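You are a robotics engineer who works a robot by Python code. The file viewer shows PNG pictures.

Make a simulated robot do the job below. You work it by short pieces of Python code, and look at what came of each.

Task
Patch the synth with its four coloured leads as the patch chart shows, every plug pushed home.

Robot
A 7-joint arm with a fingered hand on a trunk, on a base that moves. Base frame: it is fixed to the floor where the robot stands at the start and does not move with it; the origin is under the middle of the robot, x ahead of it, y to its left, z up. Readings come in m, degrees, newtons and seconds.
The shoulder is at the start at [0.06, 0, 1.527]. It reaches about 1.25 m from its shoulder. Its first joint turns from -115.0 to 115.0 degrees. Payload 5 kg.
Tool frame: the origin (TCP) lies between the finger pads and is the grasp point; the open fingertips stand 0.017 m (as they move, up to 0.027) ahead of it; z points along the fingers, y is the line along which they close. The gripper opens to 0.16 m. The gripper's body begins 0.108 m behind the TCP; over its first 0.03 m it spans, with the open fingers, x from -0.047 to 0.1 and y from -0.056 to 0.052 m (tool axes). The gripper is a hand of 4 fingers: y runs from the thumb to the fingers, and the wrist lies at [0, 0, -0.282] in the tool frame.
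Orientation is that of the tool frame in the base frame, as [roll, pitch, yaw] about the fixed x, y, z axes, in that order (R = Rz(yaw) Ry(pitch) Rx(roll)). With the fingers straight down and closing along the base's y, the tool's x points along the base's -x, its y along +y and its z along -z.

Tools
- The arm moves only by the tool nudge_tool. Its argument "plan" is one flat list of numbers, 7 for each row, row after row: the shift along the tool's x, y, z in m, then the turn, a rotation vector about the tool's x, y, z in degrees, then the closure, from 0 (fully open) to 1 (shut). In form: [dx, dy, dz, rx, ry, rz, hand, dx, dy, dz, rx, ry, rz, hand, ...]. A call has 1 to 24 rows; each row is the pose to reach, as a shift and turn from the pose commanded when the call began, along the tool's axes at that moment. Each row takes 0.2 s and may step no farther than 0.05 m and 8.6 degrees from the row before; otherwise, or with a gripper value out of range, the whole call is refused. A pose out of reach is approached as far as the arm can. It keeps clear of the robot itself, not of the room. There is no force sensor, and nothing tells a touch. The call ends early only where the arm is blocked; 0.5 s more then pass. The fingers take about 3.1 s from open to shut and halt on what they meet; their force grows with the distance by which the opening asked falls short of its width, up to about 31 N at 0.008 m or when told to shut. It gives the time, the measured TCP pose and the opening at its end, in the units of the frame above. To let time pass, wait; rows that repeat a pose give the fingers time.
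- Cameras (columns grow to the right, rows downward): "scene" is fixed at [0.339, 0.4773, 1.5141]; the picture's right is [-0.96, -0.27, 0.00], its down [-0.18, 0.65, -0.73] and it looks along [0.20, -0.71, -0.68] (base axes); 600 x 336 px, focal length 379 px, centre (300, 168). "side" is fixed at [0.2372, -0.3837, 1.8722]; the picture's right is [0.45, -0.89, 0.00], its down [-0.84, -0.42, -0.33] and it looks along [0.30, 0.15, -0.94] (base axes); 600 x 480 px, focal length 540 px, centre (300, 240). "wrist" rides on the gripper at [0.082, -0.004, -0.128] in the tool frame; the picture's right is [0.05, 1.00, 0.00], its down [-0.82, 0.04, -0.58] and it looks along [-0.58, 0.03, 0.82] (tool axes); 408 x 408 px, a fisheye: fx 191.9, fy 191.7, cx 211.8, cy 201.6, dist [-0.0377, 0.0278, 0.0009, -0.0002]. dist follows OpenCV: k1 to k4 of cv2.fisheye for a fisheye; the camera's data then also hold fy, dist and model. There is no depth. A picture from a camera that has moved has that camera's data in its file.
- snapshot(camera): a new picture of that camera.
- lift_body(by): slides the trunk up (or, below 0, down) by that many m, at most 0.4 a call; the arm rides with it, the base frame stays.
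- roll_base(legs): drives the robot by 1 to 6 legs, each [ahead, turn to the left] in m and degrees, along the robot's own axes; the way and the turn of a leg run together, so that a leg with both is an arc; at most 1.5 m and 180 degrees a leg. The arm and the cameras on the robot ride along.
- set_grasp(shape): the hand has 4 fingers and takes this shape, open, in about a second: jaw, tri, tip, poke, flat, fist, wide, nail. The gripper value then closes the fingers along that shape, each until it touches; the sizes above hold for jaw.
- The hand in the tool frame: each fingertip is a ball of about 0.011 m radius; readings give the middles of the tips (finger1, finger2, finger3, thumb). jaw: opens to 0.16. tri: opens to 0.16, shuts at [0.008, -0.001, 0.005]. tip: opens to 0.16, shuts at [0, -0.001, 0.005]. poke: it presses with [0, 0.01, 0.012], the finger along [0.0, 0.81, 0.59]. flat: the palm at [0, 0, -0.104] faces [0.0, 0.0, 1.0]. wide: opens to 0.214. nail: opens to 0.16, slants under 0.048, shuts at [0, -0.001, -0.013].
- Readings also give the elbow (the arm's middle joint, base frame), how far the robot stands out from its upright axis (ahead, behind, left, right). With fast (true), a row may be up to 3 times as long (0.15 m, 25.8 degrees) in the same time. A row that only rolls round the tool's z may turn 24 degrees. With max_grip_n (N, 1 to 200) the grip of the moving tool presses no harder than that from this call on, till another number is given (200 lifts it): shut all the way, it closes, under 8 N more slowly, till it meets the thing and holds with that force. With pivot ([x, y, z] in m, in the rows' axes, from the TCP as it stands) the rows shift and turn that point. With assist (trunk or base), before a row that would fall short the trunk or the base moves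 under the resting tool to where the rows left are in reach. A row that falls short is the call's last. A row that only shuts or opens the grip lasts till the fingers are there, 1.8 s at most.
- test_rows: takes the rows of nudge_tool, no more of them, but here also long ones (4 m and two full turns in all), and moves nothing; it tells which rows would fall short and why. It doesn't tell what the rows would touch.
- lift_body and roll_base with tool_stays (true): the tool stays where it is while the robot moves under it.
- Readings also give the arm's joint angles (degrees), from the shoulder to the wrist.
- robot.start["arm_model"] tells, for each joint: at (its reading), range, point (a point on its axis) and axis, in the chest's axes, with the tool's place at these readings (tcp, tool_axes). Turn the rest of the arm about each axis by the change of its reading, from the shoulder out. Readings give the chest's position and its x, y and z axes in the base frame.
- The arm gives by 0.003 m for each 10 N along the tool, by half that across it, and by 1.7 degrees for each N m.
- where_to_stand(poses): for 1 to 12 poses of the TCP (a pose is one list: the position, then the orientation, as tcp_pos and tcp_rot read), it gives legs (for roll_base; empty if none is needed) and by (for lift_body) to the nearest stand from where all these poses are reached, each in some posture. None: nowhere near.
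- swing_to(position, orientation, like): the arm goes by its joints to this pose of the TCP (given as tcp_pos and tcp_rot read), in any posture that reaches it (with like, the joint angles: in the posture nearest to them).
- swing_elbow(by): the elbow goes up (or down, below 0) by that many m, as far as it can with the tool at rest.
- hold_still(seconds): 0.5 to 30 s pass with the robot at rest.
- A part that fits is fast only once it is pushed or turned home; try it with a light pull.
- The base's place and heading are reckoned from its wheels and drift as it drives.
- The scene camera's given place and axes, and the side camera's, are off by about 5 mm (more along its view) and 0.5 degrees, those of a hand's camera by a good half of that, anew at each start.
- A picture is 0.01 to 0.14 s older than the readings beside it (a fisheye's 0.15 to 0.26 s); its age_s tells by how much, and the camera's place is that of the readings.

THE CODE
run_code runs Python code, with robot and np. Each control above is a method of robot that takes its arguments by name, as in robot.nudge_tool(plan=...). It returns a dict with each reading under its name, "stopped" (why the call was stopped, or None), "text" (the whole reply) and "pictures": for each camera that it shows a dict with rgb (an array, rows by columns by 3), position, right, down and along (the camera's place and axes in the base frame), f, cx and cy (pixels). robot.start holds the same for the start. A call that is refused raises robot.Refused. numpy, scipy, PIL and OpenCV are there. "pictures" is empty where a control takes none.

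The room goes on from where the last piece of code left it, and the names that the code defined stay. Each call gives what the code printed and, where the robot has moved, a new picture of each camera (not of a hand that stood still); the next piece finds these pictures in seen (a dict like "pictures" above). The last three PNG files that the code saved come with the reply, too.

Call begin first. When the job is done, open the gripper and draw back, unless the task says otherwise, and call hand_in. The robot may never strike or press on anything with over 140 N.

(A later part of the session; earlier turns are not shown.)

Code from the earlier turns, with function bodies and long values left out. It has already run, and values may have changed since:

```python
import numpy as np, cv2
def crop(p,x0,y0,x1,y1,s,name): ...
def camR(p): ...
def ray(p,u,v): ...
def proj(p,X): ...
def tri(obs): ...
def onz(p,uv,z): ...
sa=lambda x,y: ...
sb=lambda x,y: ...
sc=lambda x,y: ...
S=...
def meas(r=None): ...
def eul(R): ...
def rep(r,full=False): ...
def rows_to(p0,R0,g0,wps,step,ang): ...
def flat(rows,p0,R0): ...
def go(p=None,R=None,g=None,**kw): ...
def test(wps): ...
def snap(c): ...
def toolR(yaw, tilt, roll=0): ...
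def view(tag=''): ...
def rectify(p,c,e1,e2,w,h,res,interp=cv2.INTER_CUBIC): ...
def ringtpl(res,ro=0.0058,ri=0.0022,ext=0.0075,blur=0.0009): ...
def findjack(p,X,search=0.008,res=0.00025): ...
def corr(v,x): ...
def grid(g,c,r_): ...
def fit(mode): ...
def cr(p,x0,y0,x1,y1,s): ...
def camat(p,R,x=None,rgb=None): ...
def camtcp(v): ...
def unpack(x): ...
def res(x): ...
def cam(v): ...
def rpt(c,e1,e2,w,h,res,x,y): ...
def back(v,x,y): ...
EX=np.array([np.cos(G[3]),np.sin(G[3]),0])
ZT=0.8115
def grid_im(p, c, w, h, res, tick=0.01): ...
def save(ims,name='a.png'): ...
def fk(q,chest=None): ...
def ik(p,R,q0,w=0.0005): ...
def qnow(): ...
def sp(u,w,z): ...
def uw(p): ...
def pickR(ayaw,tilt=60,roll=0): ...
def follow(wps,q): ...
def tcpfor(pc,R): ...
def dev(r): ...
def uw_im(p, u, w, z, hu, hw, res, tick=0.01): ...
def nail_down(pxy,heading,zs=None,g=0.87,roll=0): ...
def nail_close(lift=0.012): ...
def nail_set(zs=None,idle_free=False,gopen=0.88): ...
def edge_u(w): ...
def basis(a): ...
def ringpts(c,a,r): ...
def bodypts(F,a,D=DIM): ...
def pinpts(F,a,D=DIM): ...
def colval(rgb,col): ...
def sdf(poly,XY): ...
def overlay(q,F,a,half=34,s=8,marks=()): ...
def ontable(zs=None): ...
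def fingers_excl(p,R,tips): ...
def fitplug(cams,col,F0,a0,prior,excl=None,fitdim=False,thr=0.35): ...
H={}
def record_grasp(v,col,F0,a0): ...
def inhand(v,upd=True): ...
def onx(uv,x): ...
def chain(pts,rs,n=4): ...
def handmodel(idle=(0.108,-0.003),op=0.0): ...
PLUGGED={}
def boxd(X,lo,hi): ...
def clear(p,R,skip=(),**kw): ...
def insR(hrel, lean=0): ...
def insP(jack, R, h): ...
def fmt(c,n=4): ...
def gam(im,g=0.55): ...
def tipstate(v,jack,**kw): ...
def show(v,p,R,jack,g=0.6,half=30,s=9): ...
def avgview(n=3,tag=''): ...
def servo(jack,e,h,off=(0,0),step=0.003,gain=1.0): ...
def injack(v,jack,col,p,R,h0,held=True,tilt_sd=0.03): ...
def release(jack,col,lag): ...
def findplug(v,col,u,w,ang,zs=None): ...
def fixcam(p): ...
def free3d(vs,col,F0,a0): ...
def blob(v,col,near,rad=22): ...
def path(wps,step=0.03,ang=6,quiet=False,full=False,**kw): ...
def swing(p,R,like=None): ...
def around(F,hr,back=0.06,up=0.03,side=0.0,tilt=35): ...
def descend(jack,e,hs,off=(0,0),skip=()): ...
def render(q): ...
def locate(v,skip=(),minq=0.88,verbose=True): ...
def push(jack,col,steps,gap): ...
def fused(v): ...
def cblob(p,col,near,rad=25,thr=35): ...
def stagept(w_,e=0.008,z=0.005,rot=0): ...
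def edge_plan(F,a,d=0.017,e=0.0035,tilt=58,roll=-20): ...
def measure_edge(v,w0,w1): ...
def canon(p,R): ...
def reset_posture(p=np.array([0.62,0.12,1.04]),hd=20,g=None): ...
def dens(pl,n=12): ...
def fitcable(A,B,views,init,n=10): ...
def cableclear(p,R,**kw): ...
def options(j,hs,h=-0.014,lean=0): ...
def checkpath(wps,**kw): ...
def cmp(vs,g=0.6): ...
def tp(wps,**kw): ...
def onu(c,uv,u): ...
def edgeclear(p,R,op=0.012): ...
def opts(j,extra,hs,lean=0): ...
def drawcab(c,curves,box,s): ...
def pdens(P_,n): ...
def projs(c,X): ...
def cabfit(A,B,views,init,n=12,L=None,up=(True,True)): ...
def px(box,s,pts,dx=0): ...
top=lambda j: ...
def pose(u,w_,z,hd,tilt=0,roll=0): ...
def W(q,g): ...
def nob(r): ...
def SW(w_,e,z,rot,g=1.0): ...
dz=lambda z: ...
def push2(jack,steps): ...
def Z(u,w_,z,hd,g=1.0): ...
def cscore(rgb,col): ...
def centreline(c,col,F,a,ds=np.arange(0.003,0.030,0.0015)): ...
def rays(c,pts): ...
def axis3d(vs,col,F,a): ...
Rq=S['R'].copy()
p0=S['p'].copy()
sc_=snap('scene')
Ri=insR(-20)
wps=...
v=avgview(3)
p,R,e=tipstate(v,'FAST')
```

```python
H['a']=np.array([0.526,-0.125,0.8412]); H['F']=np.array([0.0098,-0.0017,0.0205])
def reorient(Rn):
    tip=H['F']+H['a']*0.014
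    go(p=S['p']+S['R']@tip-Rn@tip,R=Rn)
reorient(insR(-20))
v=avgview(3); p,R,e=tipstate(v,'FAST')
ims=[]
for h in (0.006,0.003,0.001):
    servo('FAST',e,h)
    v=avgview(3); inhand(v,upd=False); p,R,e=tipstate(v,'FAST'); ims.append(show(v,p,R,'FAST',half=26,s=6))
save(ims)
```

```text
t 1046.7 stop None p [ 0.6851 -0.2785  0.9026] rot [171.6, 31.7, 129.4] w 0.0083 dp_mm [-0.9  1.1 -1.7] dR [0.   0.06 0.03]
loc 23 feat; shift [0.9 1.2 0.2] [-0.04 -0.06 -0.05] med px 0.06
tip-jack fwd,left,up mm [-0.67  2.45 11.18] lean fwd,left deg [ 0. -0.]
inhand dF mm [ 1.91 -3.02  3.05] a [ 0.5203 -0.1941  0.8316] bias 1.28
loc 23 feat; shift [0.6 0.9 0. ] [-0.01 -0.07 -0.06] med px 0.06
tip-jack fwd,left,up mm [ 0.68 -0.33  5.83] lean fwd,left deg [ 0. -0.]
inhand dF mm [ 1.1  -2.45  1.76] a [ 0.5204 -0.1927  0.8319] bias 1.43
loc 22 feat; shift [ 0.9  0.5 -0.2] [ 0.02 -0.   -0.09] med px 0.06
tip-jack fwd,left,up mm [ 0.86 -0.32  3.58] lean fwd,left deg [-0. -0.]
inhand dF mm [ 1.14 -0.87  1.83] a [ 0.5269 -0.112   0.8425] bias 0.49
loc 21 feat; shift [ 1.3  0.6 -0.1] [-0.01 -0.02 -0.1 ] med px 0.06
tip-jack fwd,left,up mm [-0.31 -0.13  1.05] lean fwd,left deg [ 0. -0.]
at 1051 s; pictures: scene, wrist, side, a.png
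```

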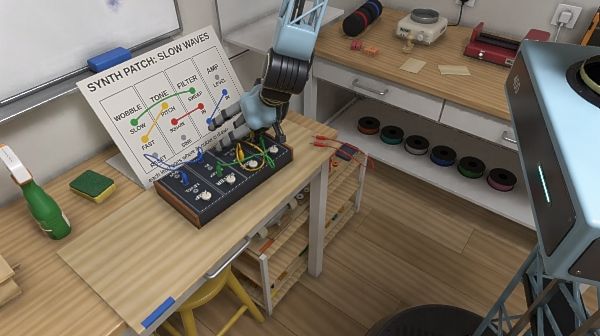

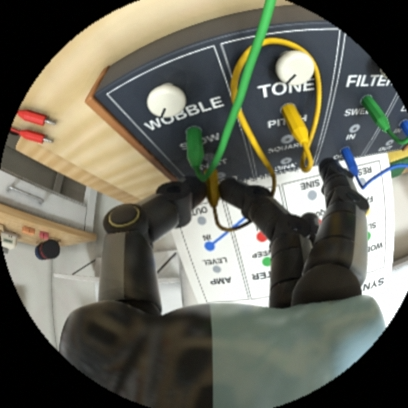

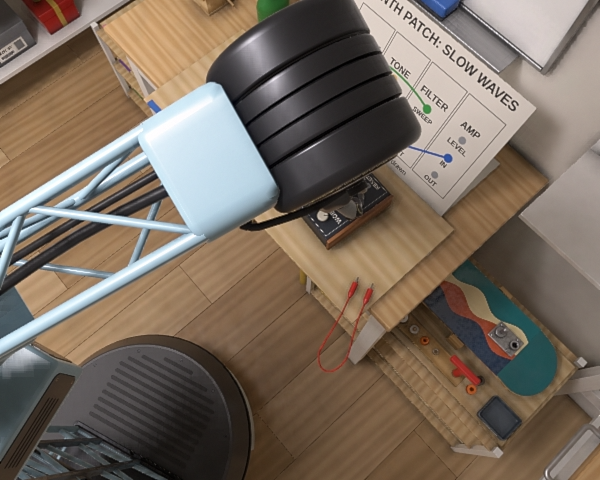

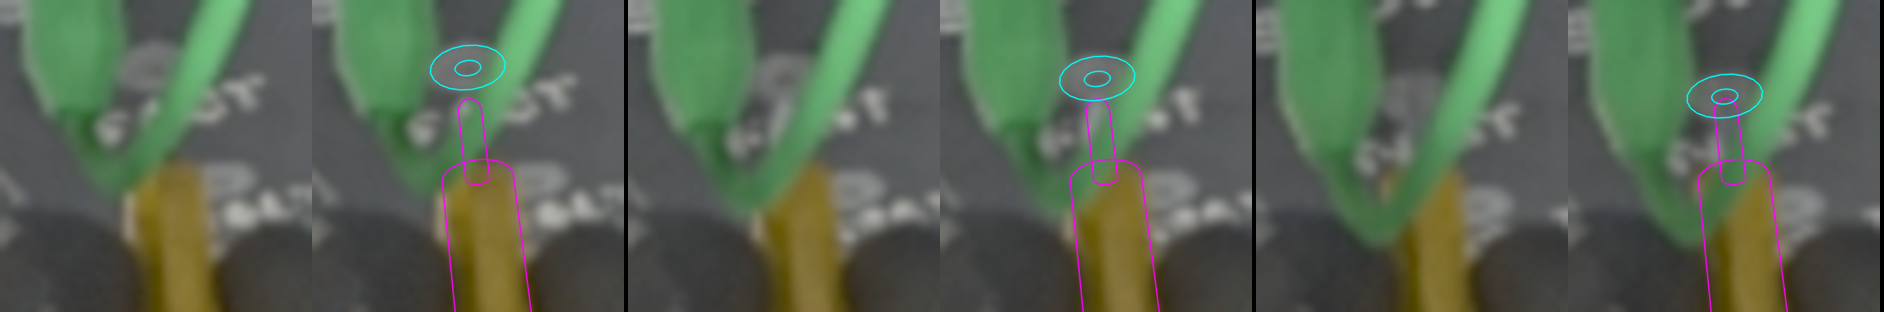

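```python
ims=[]
for h in (-0.0015,-0.004,-0.0058):
    servo('FAST',e,h,gain=0.7)
    v=avgview(3); p,R,e=tipstate(v,'FAST'); ims.append(show(v,p,R,'FAST',half=40,s=4))
    print('  lag',np.round((np.array(S['last']['tcp_pos'])-S['p'])*1000,1),S['last']['gripper_width'])
save(ims)
save([overlay(cam(v),fused(v)[0]+fused(v)[1]@H['F'],fused(v)[1]@H['a'],half=40,s=8)],'b.png')
```

```text
loc 21 feat; shift [0.6 0.4 0. ] [-0.   -0.   -0.14] med px 0.06
tip-jack fwd,left,up mm [-0.14 -0.07 -1.17] lean fwd,left deg [-0. -0.]
  lag [ 0.5 -0.2 -0.4] 0.0083
loc 19 feat; shift [0.8 0.3 0.5] [-0.02 -0.06 -0.13] med px 0.07
tip-jack fwd,left,up mm [ 0.08 -0.04 -3.54] lean fwd,left deg [ 0. -0.]
  lag [ 0.2 -0.5  0.1] 0.0083
loc 18 feat; shift [0.4 0.7 0.6] [ 0.04 -0.02 -0.09] med px 0.06
tip-jack fwd,left,up mm [-0.81  0.25 -5.19] lean fwd,left deg [ 0. -0.]
  lag [0.6 0.  0.3] 0.0083
at 1054 s; pictures: scene, wrist, side, a.png, b.png
```

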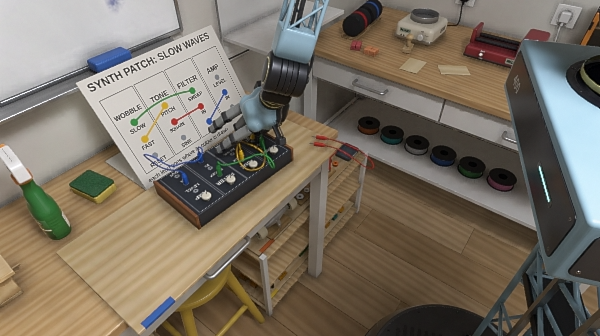

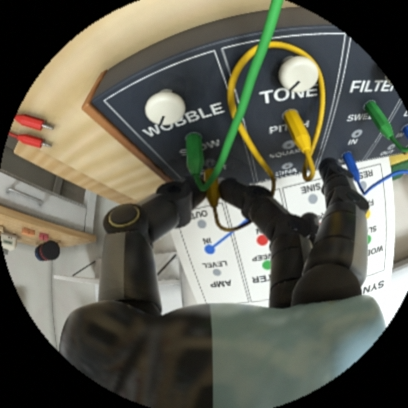

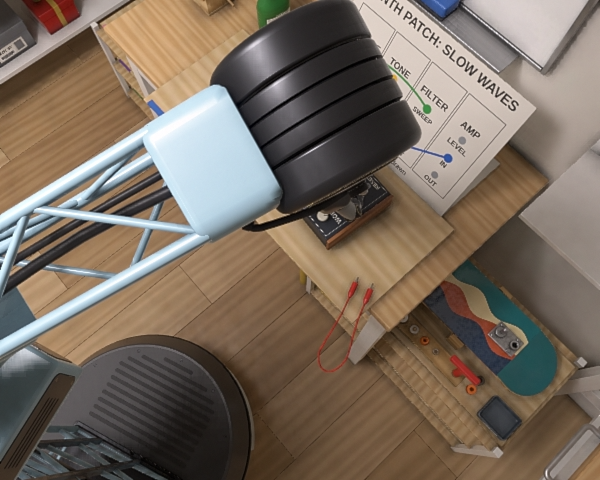

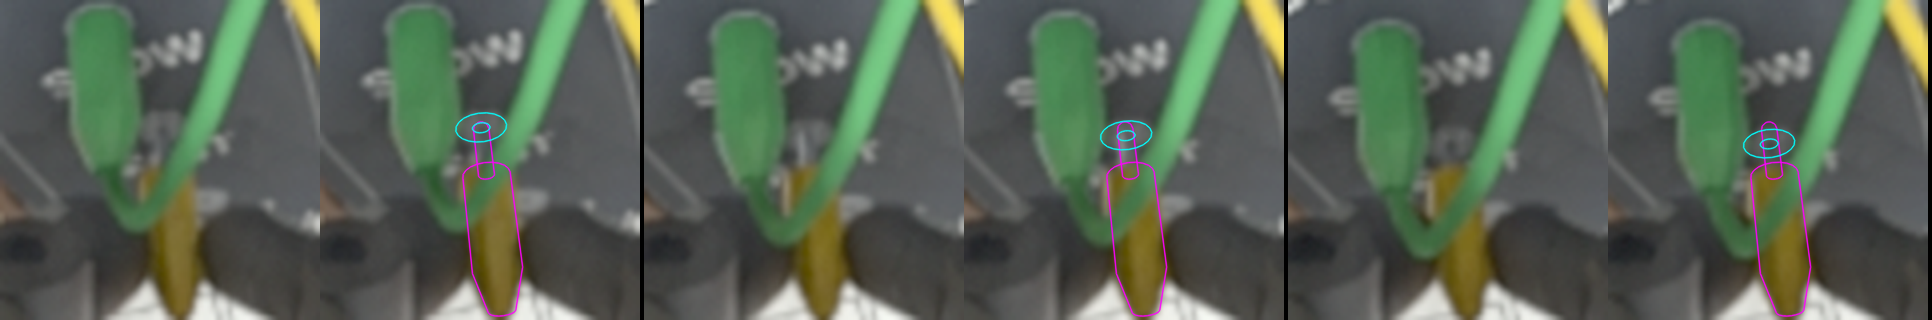

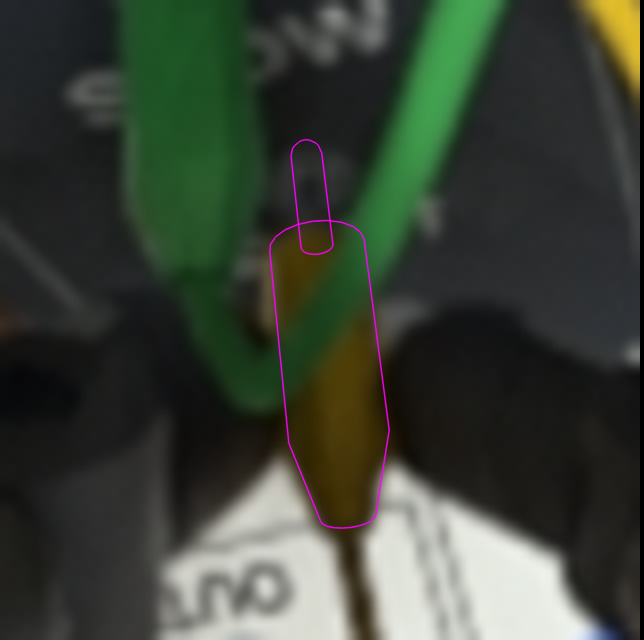

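```python
go(g=1.0,max_grip_n=25)
lag=push2('FAST',[0.004,0.004,0.003,0.002])
```

```text
t 1054.4 stop None p [ 0.6848 -0.2801  0.8859] rot [171.7, 31.7, 129.5] w 0.0078 dp_mm [ 0.4  0.  -0.2] dR [-0.05  0.12  0.08]
loc 17 feat; shift [1.1 0.8 0.3] [-0.   -0.03 -0.02] med px 0.06
tip-jack fwd,left,up mm [-0.37  0.01 -9.48] lean fwd,left deg [ 0.1 -0.1]
  lag [-0.6 -0.3 -0.3] w 0.0078 pinch h 22.8
loc 16 feat; shift [0.9 0.4 1.1] [ 0.01 -0.02 -0.05] med px 0.09
tip-jack fwd,left,up mm [  0.11  -0.02 -11.91] lean fwd,left deg [ 0.1 -0. ]
  lag [0.4 0.1 1.8] w 0.0078 pinch h 20.4
loc 15 feat; shift [0.8 0.5 0.3] [ 0.02 -0.06 -0.03] med px 0.05
tip-jack fwd,left,up mm [  0.25  -0.32 -14.3 ] lean fwd,left deg [0.1 0. ]
  lag [-0.1  0.1  1.7] w 0.0078 pinch h 18.0
loc 15 feat; shift [0.5 0.6 0.3] [ 0.01 -0.03  0.02] med px 0.07
tip-jack fwd,left,up mm [  0.42  -0.1  -16.03] lean fwd,left deg [0. 0.]
  lag [-0.3 -0.8  3.6] w 0.0078 pinch h 16.3
at 1059 s; pictures: scene, wrist, side
```

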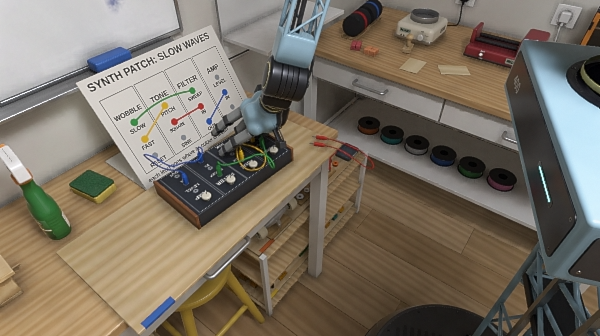

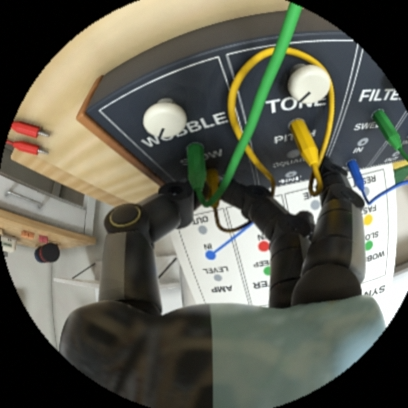

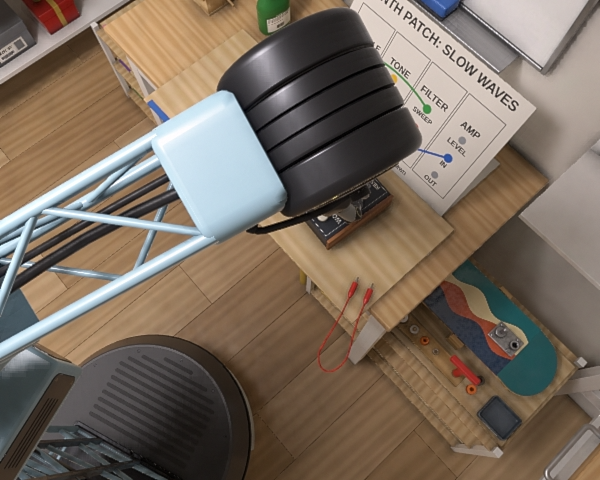

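```python
import os
if os.path.exists('b.png'): os.remove('b.png')
lag=push2('FAST',[0.0015,0.0015])
v=avgview(2); p,R=locate(v)[:2]
save([show(v,p,R,'FAST',half=36,s=8)],'c.png')
```

```text
loc 13 feat; shift [ 0.9  0.7 -0.3] [-0.03 -0.05  0.  ] med px 0.07
tip-jack fwd,left,up mm [  0.31  -0.26 -16.36] lean fwd,left deg [0.2 0. ]
  lag [-0.5 -0.9  4.7] w 0.0078 pinch h 15.9
loc 15 feat; shift [0.2 0.6 0.2] [-0.03 -0.04 -0.02] med px 0.07
tip-jack fwd,left,up mm [  0.66  -0.2  -16.62] lean fwd,left deg [0.2 0. ]
  lag [ 1.2 -1.   5. ] w 0.0079 pinch h 15.7
loc 15 feat; shift [0.2 0.6 0.2] [-0.03 -0.04 -0.02] med px 0.06
at 1061 s; pictures: scene, wrist, side, a.png, c.png
```

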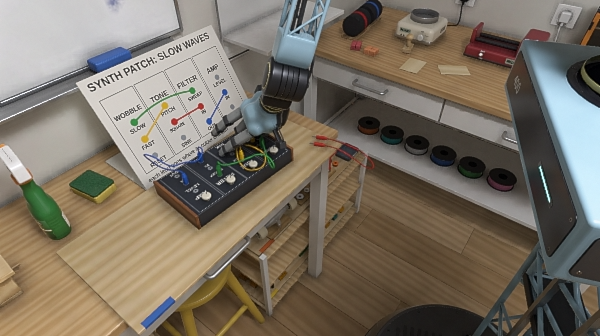

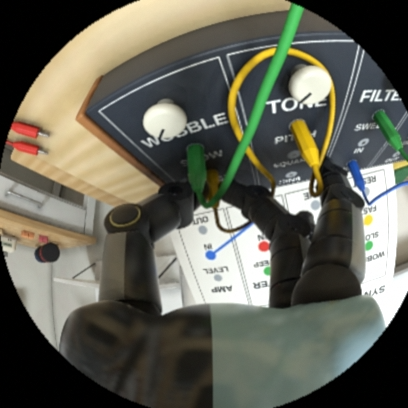

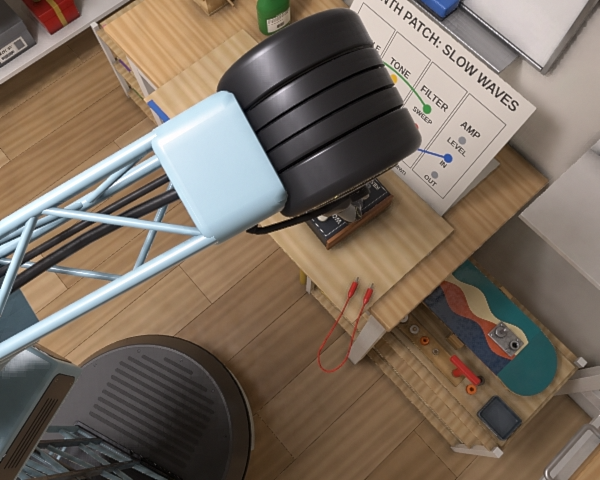

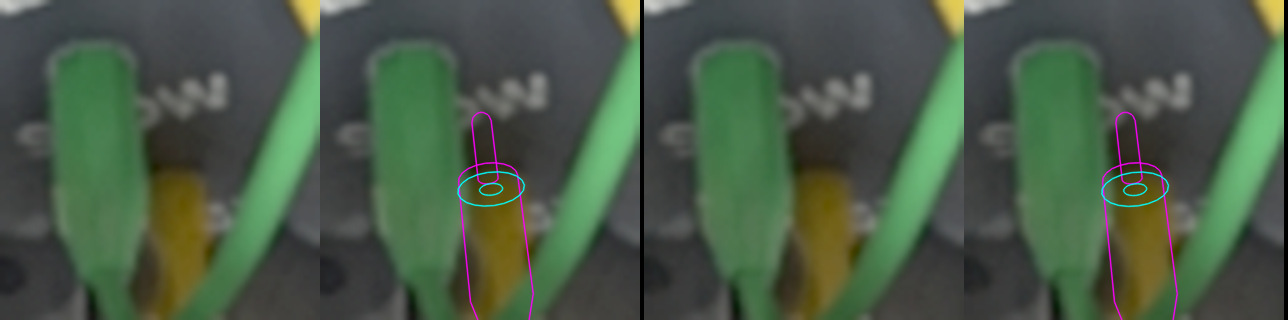

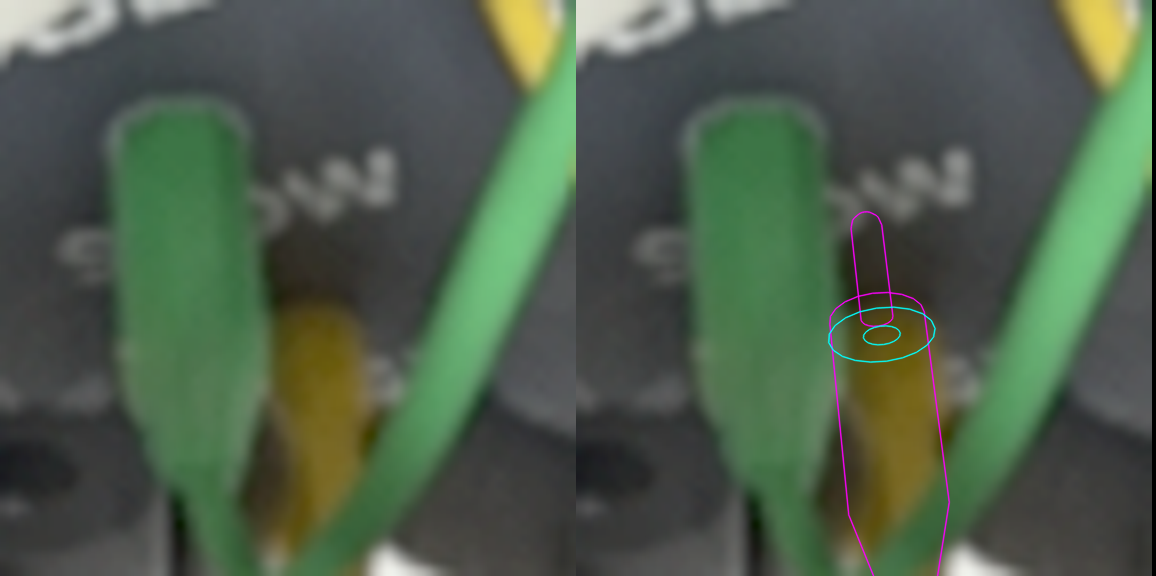

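```python
r=release('FAST','y',lag)
p0=S['p'].copy(); R0=S['R'].copy()
path([(p0-R0[:,2]*0.025,R0,0.86)],step=0.01,max_grip_n=5)
va=view()
path([(p0-R0[:,2]*0.05+dz(0.02),R0,0.86),(p0-R0[:,2]*0.06+dz(0.08),R0,0.86)],step=0.012)
v=avgview(3); sc_=snap('scene')
save([cr(va,130,60,380,260,3),cr(v,130,30,380,230,3)])
```

```text
loc 17 feat; shift [-0.   0.8 -0.2] [ 0.01  0.06 -0.08] med px 0.06
FAST gap mm 0.2 xy [0.2 0.2] lean [ 0.5 -0.7] bias 0.42
t 1066.8 stop None p [ 0.6678 -0.268   0.9095] rot [171.6, 31.7, 129.3] w 0.0233 dp_mm [-0.2  0.7 -0.7] dR [ 0.    0.06 -0.07]
t 1069.8 stop None p [ 0.6539 -0.2583  1.0216] rot [171.6, 31.7, 129.4] w 0.0233 dp_mm [ 1.4 -0.4  1.9] dR [0.   0.06 0.03]
at 1070 s; pictures: scene, wrist, side, a.png
```

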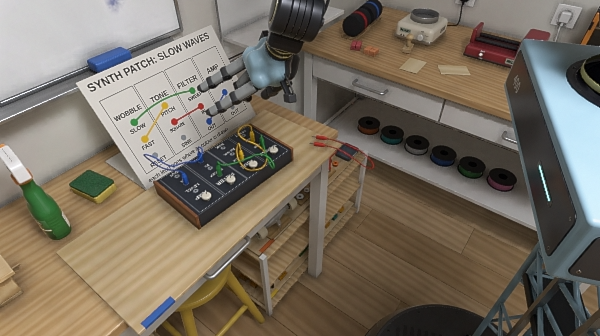

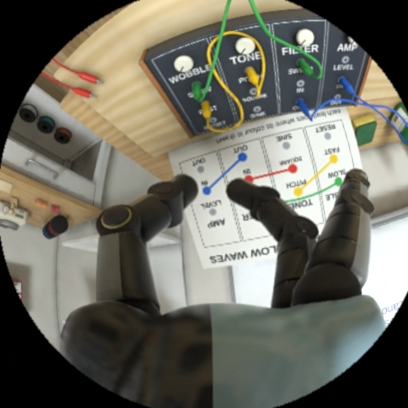

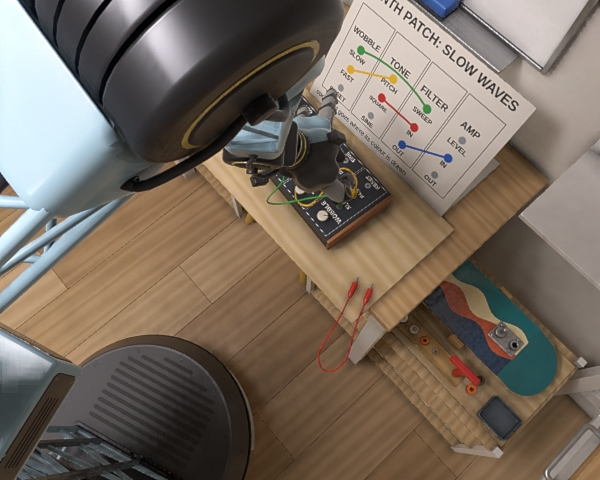

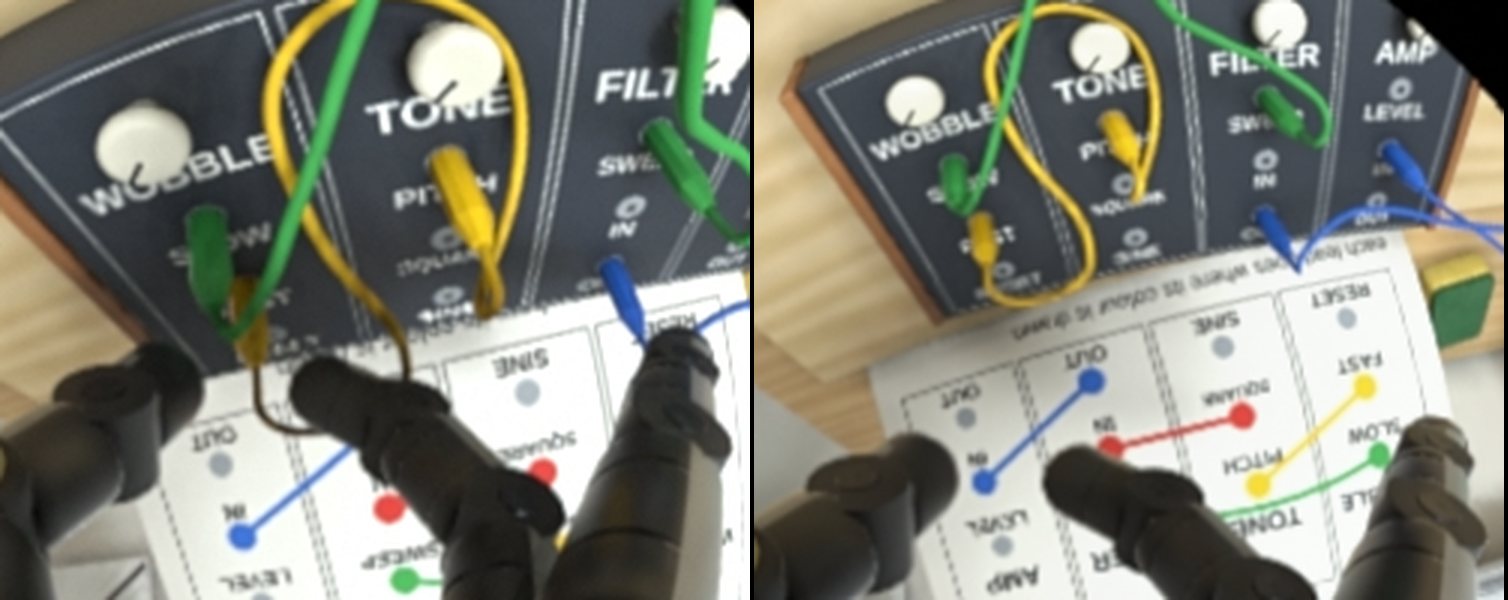

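```python
P0=dict(PLUGGED); print(P0)
def opts(j,extra,hs):
    PLUGGED.clear(); PLUGGED.update(P0); PLUGGED.update({k:'x' for k in extra})
    print('==',j,'with',extra)
    for h in hs:
        R_=insR(h); p_=insP(j,R_,-0.015)
        print('  ',h,fmt([x for x in clear(p_,R_,skip=(j,)) if x[0] not in('thumb-synth','f2-synth')]))
    PLUGGED.clear(); PLUGGED.update(P0)
hs=[-40,-30,-25,-20,-15,-10,10,15,20,25,30]
opts('FIN',[],hs); opts('SQUARE',['FIN'],hs); opts('SQUARE',[],hs); opts('FIN',['SQUARE'],hs)
```

```text
{'SWEEP': 'g', 'SLOW': 'g', 'FOUT': 'b', 'AIN': 'b', 'PITCH': 'y', 'FAST': 'y'}
== FIN with []
   -40 thumb-SWEEP -2 f1-synth 10 f1-AIN 13 f2-FOUT 14
   -30 thumb-SWEEP 4 f1-AIN 9 f1-synth 10 f2-FOUT 16
   -25 thumb-SWEEP 7 f1-AIN 9 f1-synth 10 f2-FOUT 17
   -20 thumb-SWEEP 10 f1-synth 10 f1-AIN 10 thumb-PITCH 17
   -15 f1-synth 10 thumb-SWEEP 13 f1-AIN 14 thumb-PITCH 14
   -10 f1-synth 10 thumb-PITCH 11 thumb-SWEEP 15 f1-AIN 17
   10 f1-synth 10 thumb-PITCH 11 f1-knob3 15 f2-SWEEP 19
   15 f1-knob3 9 f1-synth 10 thumb-PITCH 14 f2-SWEEP 16
   20 f1-knob3 2 f1-synth 10 f2-SWEEP 13 thumb-PITCH 17
   25 f1-knob3 -5 f1-synth 10 f2-SWEEP 11 thumb-FOUT 17
   30 f1-knob3 -7 f2-SWEEP 8 f1-synth 10 thumb-FOUT 15
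== SQUARE with ['FIN']
   -40 thumb-PITCH -2 f1-FOUT 8 f1-synth 10 f1-FIN 13
   -30 thumb-PITCH 4 f1-FIN 9 f1-synth 10 f2-FIN 19
   -25 thumb-PITCH 7 f1-FIN 9 f1-synth 10 f1-AIN 12
   -20 f1-AIN 4 thumb-PITCH 10 f1-synth 10 f1-FIN 10
   -15 f1-AIN 2 f1-synth 10 f1-SWEEP 10 thumb-PITCH 13
   -10 f1-SWEEP 6 f1-AIN 7 f1-synth 10 thumb-SLOW 11
   10 f1-SWEEP 4 thumb-FAST 9 f1-synth 10 thumb-SLOW 11
   15 thumb-FAST 6 f1-knob2 9 f1-SWEEP 9 f1-synth 10
   20 f1-knob2 2 thumb-FAST 5 f1-synth 10 f2-PITCH 13
   25 f1-knob2 -5 thumb-FAST 4 f1-synth 10 f2-PITCH 11
   30 f1-knob2 -7 thumb-FAST 4 f2-PITCH 8 f1-synth 10
== SQUARE with []
   -40 thumb-PITCH -2 f1-FOUT 8 f1-synth 10 thumb-knob1 28
   -30 thumb-PITCH 4 f1-synth 10 f1-FOUT 19 f1-AIN 19
   -25 thumb-PITCH 7 f1-synth 10 f1-AIN 12 f3-FOUT 17
   -20 f1-AIN 4 thumb-PITCH 10 f1-synth 10 f3-FOUT 15
   -15 f1-AIN 2 f1-synth 10 f1-SWEEP 10 thumb-PITCH 13
   -10 f1-SWEEP 6 f1-AIN 7 f1-synth 10 thumb-SLOW 11
   10 f1-SWEEP 4 thumb-FAST 9 f1-synth 10 thumb-SLOW 11
   15 thumb-FAST 6 f1-knob2 9 f1-SWEEP 9 f1-synth 10
   20 f1-knob2 2 thumb-FAST 5 f1-synth 10 f2-PITCH 13
   25 f1-knob2 -5 thumb-FAST 4 f1-synth 10 f2-PITCH 11
   30 f1-knob2 -7 thumb-FAST 4 f2-PITCH 8 f1-synth 10
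== FIN with ['SQUARE']
   -40 thumb-SWEEP -2 f1-synth 10 f1-AIN 13 f2-FOUT 14
   -30 thumb-SWEEP 4 f1-AIN 9 f1-synth 10 f2-FOUT 16
   -25 thumb-SWEEP 7 f1-AIN 9 f1-synth 10 f2-FOUT 17
   -20 thumb-SWEEP 10 f1-synth 10 f1-AIN 10 thumb-PITCH 17
   -15 f1-synth 10 thumb-SWEEP 13 f1-AIN 14 thumb-PITCH 14
   -10 f1-synth 10 thumb-PITCH 11 thumb-SWEEP 15 f1-AIN 17
   10 thumb-SQUARE 9 f1-synth 10 thumb-PITCH 11 f1-knob3 15
   15 thumb-SQUARE 6 f1-knob3 9 f1-synth 10 thumb-PITCH 14
   20 f1-knob3 2 thumb-SQUARE 5 f1-synth 10 f2-SWEEP 13
   25 f1-knob3 -5 thumb-SQUARE 4 f1-synth 10 f2-SWEEP 11
   30 f1-knob3 -7 thumb-SQUARE 4 f2-SWEEP 8 f1-synth 10
at 1070 s; pictures: none, as the robot has not moved
```

```python
print(S['last']['elbow'],S['last']['joint angles'])
tp([W((0.66,-0.03,1.03,-70,10),0.88)],step=0.02,ang=7)
print(S['last']['elbow'])
tp([W((0.63,-0.09,0.98,-152,0),0.88),W((0.622,-0.10,0.89,-152,0),0.82)],step=0.02,ang=7)
v=avgview(3); print(S['last']['elbow'],S['last']['joint angles'])
F1,a1,an1,im1=findplug(v,'r',0.638,-0.090,28)
F2,a2,an2,im2=findplug(v,'r',0.653,-0.119,28)
save([im1,im2,uw_im(cam(v),0.62,-0.09,ZT+0.005,0.16,0.18,0.0003)])
```

```text
[0.3675, -0.2558, 1.6859] [42.2, 48.6, 25.1, 125.9, 40.6, -33.2, -114.5]
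every row is in reach
fingertips at the last pose, as now bent (base frame): [[0.706, -0.299, 1.042], [0.602, -0.321, 1.028], [0.702, -0.358, 1.054], [0.556, -0.316, 1.03]]
t 1072.3 stop None p [ 0.5807 -0.3193  1.034 ] rot [-180.0, 9.9, 83.6] w 0.0191 dp_mm [ 0.6 -1.8 -0.9] dR [ 0.1  -0.01 -0.21]
[0.3355, -0.2734, 1.7008]
every row is in reach
fingertips at the last pose, as now bent (base frame): [[0.548, -0.486, 0.906], [0.515, -0.385, 0.887], [0.488, -0.491, 0.909], [0.514, -0.343, 0.89]]
t 1076.2 stop None p [ 0.5125 -0.3649  0.8952] rot [-179.9, 0.2, 1.8] w 0.0282 dp_mm [-1.5  0.4  0.2] dR [ 0.09  0.2  -0.01]
[0.3561, -0.3363, 1.6112] [49.7, 58.0, 13.0, 110.7, 137.1, -16.4, -92.7]
face [ 0.6363 -0.0916  0.8165] dir 28.4 bias 0.28
face [ 0.6522 -0.1202  0.8165] dir 28.7 bias 0.32
at 1077 s; pictures: scene, wrist, side, a.png
```

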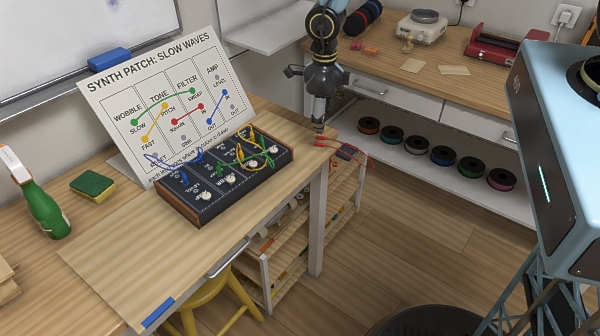

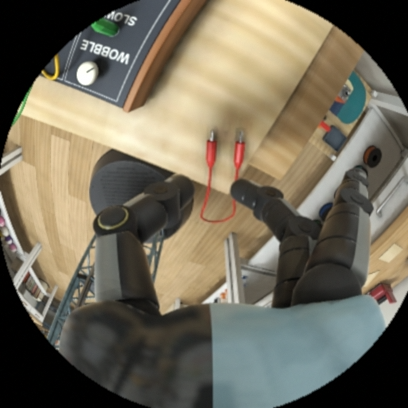

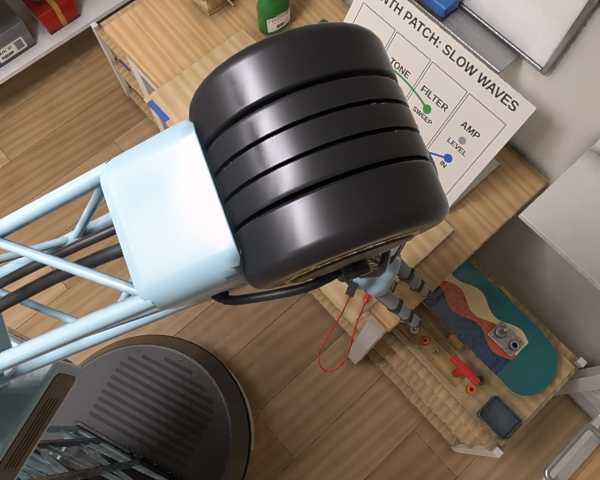

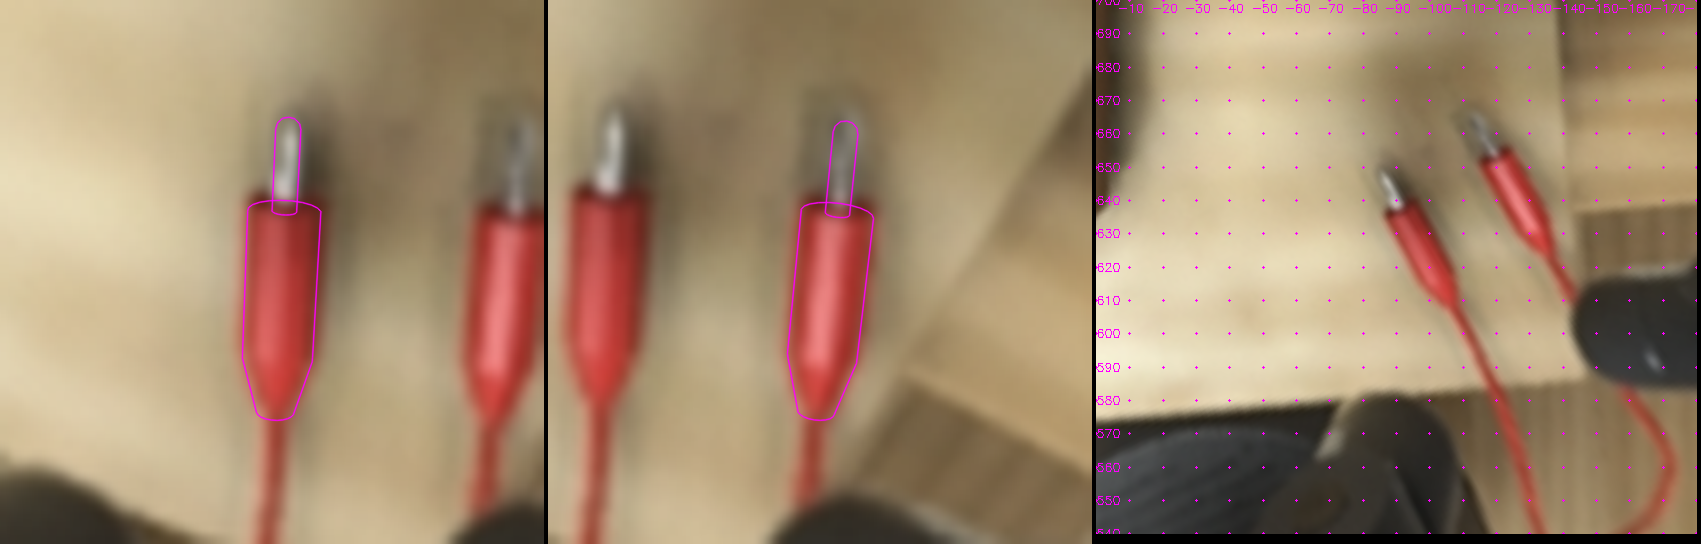

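```python
p_,R_=pose(0.62,-0.09,0.96,-152,0)
qc=canon(p_,R_); print(qc)
tp([(p_,R_,0.82)],step=0.025)
print(S['last']['elbow'],S['last']['joint angles'])
print(fk(qc) if False else '')
```

```text
[ 37.8869  49.3082   0.0139 114.0613   0.0052  16.6323  50.3086]
every row is in reach
fingertips at the last pose, as now bent (base frame): [[0.551, -0.476, 0.976], [0.518, -0.38, 0.957], [0.491, -0.481, 0.979], [0.516, -0.328, 0.96]]
t 1077.8 stop None p [ 0.5164 -0.3553  0.9634] rot [-180.0, 0.2, 1.8] w 0.0284 dp_mm [-0.2  0.1 -1.6] dR [-0.01  0.2  -0.01]
[0.3237, -0.3197, 1.6636] [52.2, 51.1, 17.4, 114.3, 139.0, -20.9, -93.7]
at 1078 s; pictures: scene, wrist, side
```

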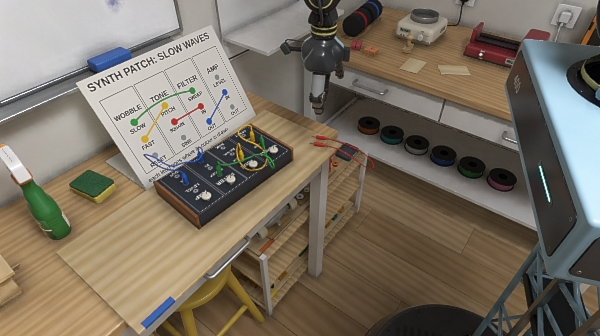

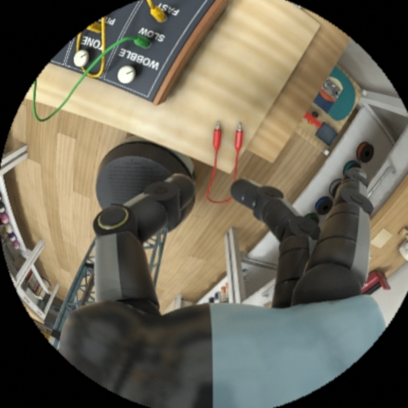

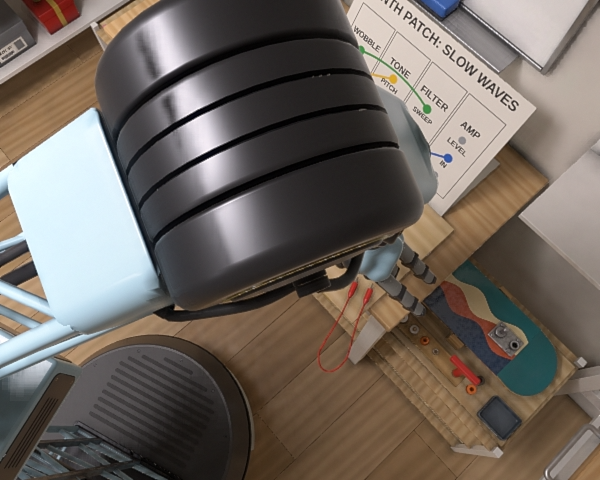

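```python
q0=np.array(qnow(),float)
p_,R_=pose(0.60,-0.09,1.0,-152,0)
q1=np.array(ik(p_,R_,np.array([22,50,-20,114,40,25,25.])),dtype=object); print(q1)
q1=np.array(q1[0] if q1.shape!=(7,) else q1,float)
for t in np.linspace(0,1,7):
    r=fk(q0+(q1-q0)*t); print(np.round(uw(r[0]),3),fmt(clear(r[0],r[1])[:2]),'|',fmt(cableclear(r[0],r[1])[:1]))
```

```text
[array([ 23.4765,  45.6095, -17.7652, 118.3621,  36.7417,  21.395 ,  17.2798]) np.float64(1.305142221626014e-07)]
[ 0.62  -0.09   0.964] thumb-synth 115 f2-synth 131 | thumb~green 149
[ 0.649 -0.112  0.964] thumb-synth 125 thumb-board 134 | thumb~green 152
[ 0.672 -0.114  0.971] thumb-synth 131 thumb-board 139 | thumb~green 149
[ 0.68  -0.104  0.978] thumb-synth 130 thumb-SLOW 146 | thumb~green 145
[ 0.67  -0.09   0.985] thumb-synth 129 thumb-SLOW 141 | thumb~green 138
[ 0.642 -0.083  0.992] thumb-synth 133 thumb-knob0 146 | thumb~green 144
[ 0.6   -0.091  1.005] thumb-synth 154 f2-synth 165 | thumb~green 174
at 1078 s; pictures: none, as the robot has not moved
```

```python
swing(p_,R_,like=list(q1))
r=robot.hold_still(seconds=0.5); print(r['elbow'],r['joint angles'],r['tcp_pos'],S['p'])
tp([W((0.622,-0.10,0.875,-152,0),0.88)],step=0.02,ang=7)
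v=avgview(3); print(S['last']['elbow'],S['last']['joint angles'])
F1,a1,an1,im1=findplug(v,'r',0.637,-0.091,28)
F2,a2,an2,im2=findplug(v,'r',0.652,-0.120,28)
save([im1,im2])
```

```text
t 1082.3 stop None p [ 0.4988 -0.3459  1.0065] rot [179.6, -0.1, 1.8] w 0.0284 dp_mm [0.1 0.7 1.5] dR [-0.4  -0.11 -0.01]
  tips [[0.0302, 0.1218, -0.0117], [-0.0007, 0.0257, 0.0074], [-0.0302, 0.1247, -0.0151], [0.0001, -0.0272, 0.0034]] 
  q [23.1, 45.6, -18.0, 118.5, 37.1, 21.2, 17.2] elbow [0.4106, -0.1629, 1.7046] chest [0.0002, -0.0001, 1.383] base [-0.0044, 0.0011, 0.0]
[0.4106, -0.1619, 1.7027] [23.1, 45.6, -18.1, 118.4, 37.1, 21.3, 17.2] [0.4987, -0.3464, 1.0064] [ 0.4987 -0.3466  1.005 ]
every row is in reach
fingertips at the last pose, as now bent (base frame): [[0.548, -0.486, 0.892], [0.515, -0.39, 0.873], [0.488, -0.491, 0.895], [0.513, -0.338, 0.876]]
t 1084.7 stop None p [ 0.5132 -0.3643  0.8812] rot [179.8, -0.1, 1.8] w 0.0201 dp_mm [-0.8  1.   1.2] dR [-0.2  -0.11 -0.01]
[0.4507, -0.2311, 1.6012] [29.7, 59.4, -10.7, 110.1, 39.9, 14.0, 14.0]
face [ 0.6358 -0.0917  0.8165] dir 28.1 bias 0.38
face [ 0.6514 -0.1203  0.8165] dir 28.8 bias 0.37
at 1085 s; pictures: scene, wrist, side, a.png
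```

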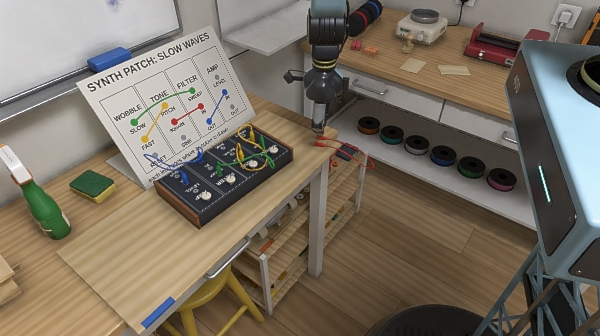

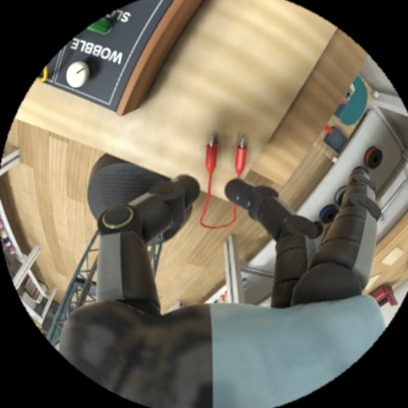

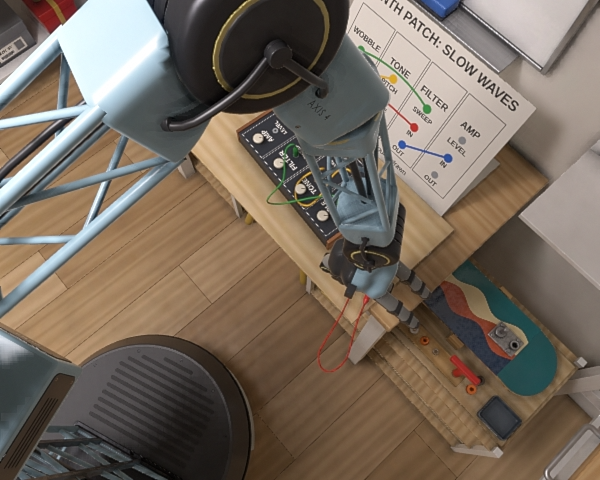

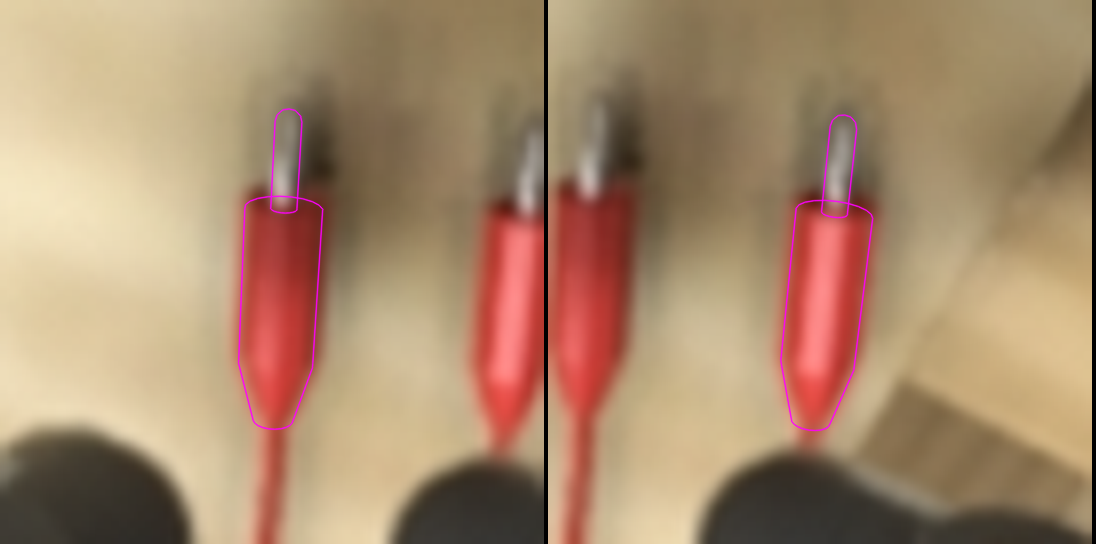

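```python
nl=np.cross([0,0,1.0],a1)
c0=uw(F1-a1*0.019+nl*0.0035); print(c0)
qa=(c0[0],c0[1],ZT+0.0140,an1-180,0); qb=(c0[0]+0.004,c0[1]+0.031,ZT+0.0142,an1-180,0)
for q in (qa,qb):
    p_,R_=pose(*q); r=clear(p_,R_,op=0.002); print(fmt(r),'|',fmt(nob(r)),'|',fmt(cableclear(p_,R_)))
tp([W((c0[0],c0[1],ZT+0.035,an1-180,0),0.91)],step=0.015)
va=view()
tp([W((c0[0],c0[1],ZT+0.022,an1-180,0),0.91)],step=0.006)
vb=view()
save([cr(va,140,120,290,260,4),cr(vb,140,120,290,260,4)])
```

```text
[ 0.6173 -0.0976  0.8165]
f2-board 2 thumb-board 3 f1-board 11 f3-board 11 | thumb-synth 52 cam-synth 93 thumb-knob0 94 palm-synth 94 | cam~green 96 palm~green 118 thumb~green 131 f1~green 166
f2-board 2 thumb-board 3 f1-board 11 f3-board 11 | thumb-synth 28 thumb-knob0 67 f2-synth 68 cam-SLOW 75 | cam~green 69 palm~green 91 thumb~green 103 f1~green 136
every row is in reach
fingertips at the last pose, as now bent (base frame): [[0.545, -0.485, 0.866], [0.512, -0.381, 0.845], [0.485, -0.487, 0.866], [0.51, -0.339, 0.847]]
t 1086.1 stop None p [ 0.5103 -0.3596  0.8532] rot [179.8, 0.1, 1.7] w 0.0178 dp_mm [-0.6  1.4  1.7] dR [-0.2   0.09 -0.18]
every row is in reach
fingertips at the last pose, as now bent (base frame): [[0.545, -0.481, 0.85], [0.511, -0.377, 0.833], [0.485, -0.486, 0.852], [0.51, -0.342, 0.834]]
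t 1087.8 stop None p [ 0.5106 -0.3617  0.8404] rot [179.7, 0.1, 1.7] w 0.0134 dp_mm [-0.3 -0.7  1.9] dR [-0.3   0.09 -0.18]
at 1088 s; pictures: scene, wrist, side, a.png
```

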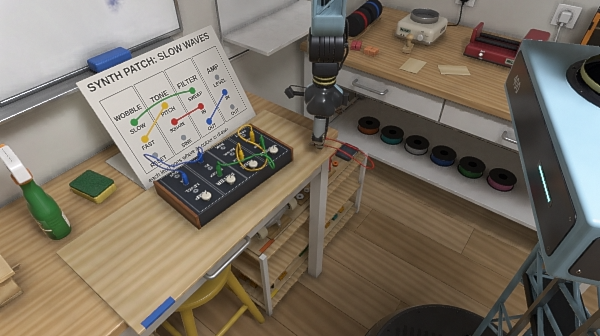

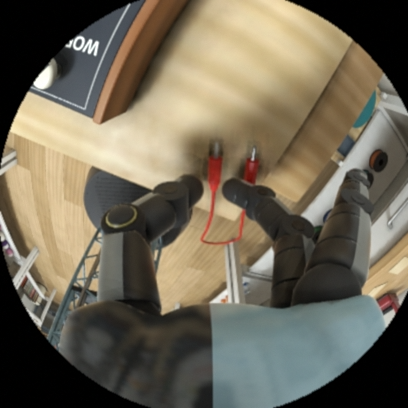

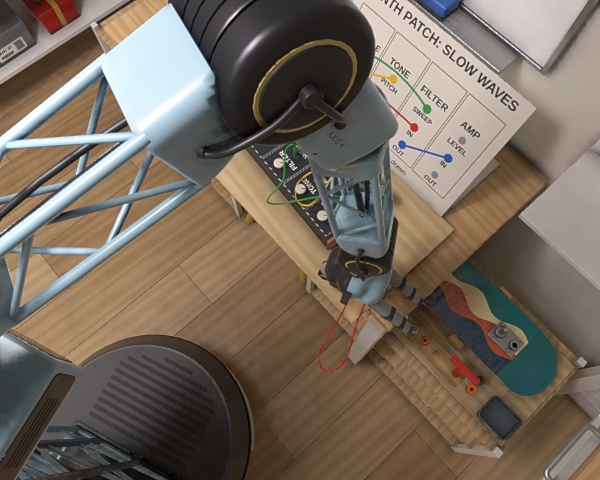

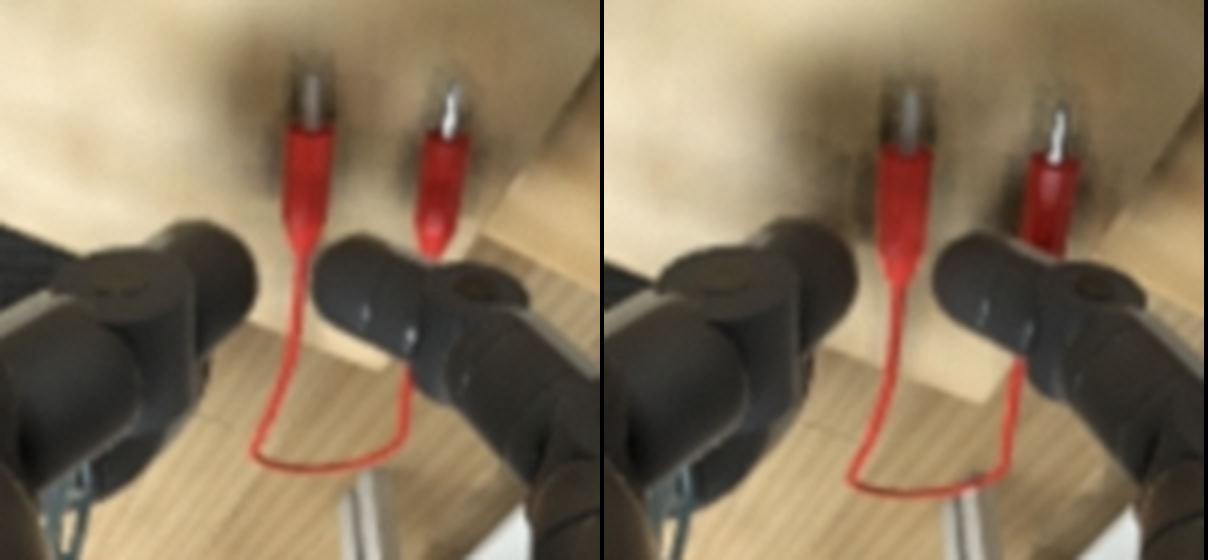

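```python
tp([W((c0[0],c0[1],ZT+0.0135,an1-180,0),0.91)],step=0.003)
ims=[cr(view(),140,110,290,260,3.5)]
for f_ in (0.5,1.0):
    tp([W((c0[0]+0.005*f_,c0[1]+0.032*f_,ZT+0.0135,an1-180,0),0.91)],step=0.002)
    ims.append(cr(view(),140,110,290,260,3.5))
save(ims)
```

```text
every row is in reach
fingertips at the last pose, as now bent (base frame): [[0.545, -0.483, 0.843], [0.511, -0.379, 0.824], [0.485, -0.487, 0.845], [0.51, -0.341, 0.826]]
t 1089.2 stop None p [ 0.5097 -0.3614  0.8296] rot [179.8, 0.1, 1.7] w 0.0134 dp_mm [-1.2 -0.4 -0.4] dR [-0.2   0.09 -0.18]
every row is in reach
fingertips at the last pose, as now bent (base frame): [[0.554, -0.47, 0.843], [0.521, -0.366, 0.824], [0.494, -0.474, 0.845], [0.519, -0.328, 0.826]]
t 1091.7 stop None p [ 0.5185 -0.3475  0.8305] rot [179.7, 0.1, 1.7] w 0.0134 dp_mm [-1.7  0.3  0.5] dR [-0.3   0.09 -0.18]
every row is in reach
fingertips at the last pose, as now bent (base frame): [[0.563, -0.457, 0.843], [0.53, -0.353, 0.823], [0.504, -0.461, 0.845], [0.529, -0.315, 0.826]]
t 1094.4 stop None p [ 0.5292 -0.3339  0.8301] rot [179.8, 0.1, 1.7] w 0.0134 dp_mm [-0.3  0.6  0.1] dR [-0.2   0.09 -0.18]
at 1095 s; pictures: scene, wrist, side, a.png
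```

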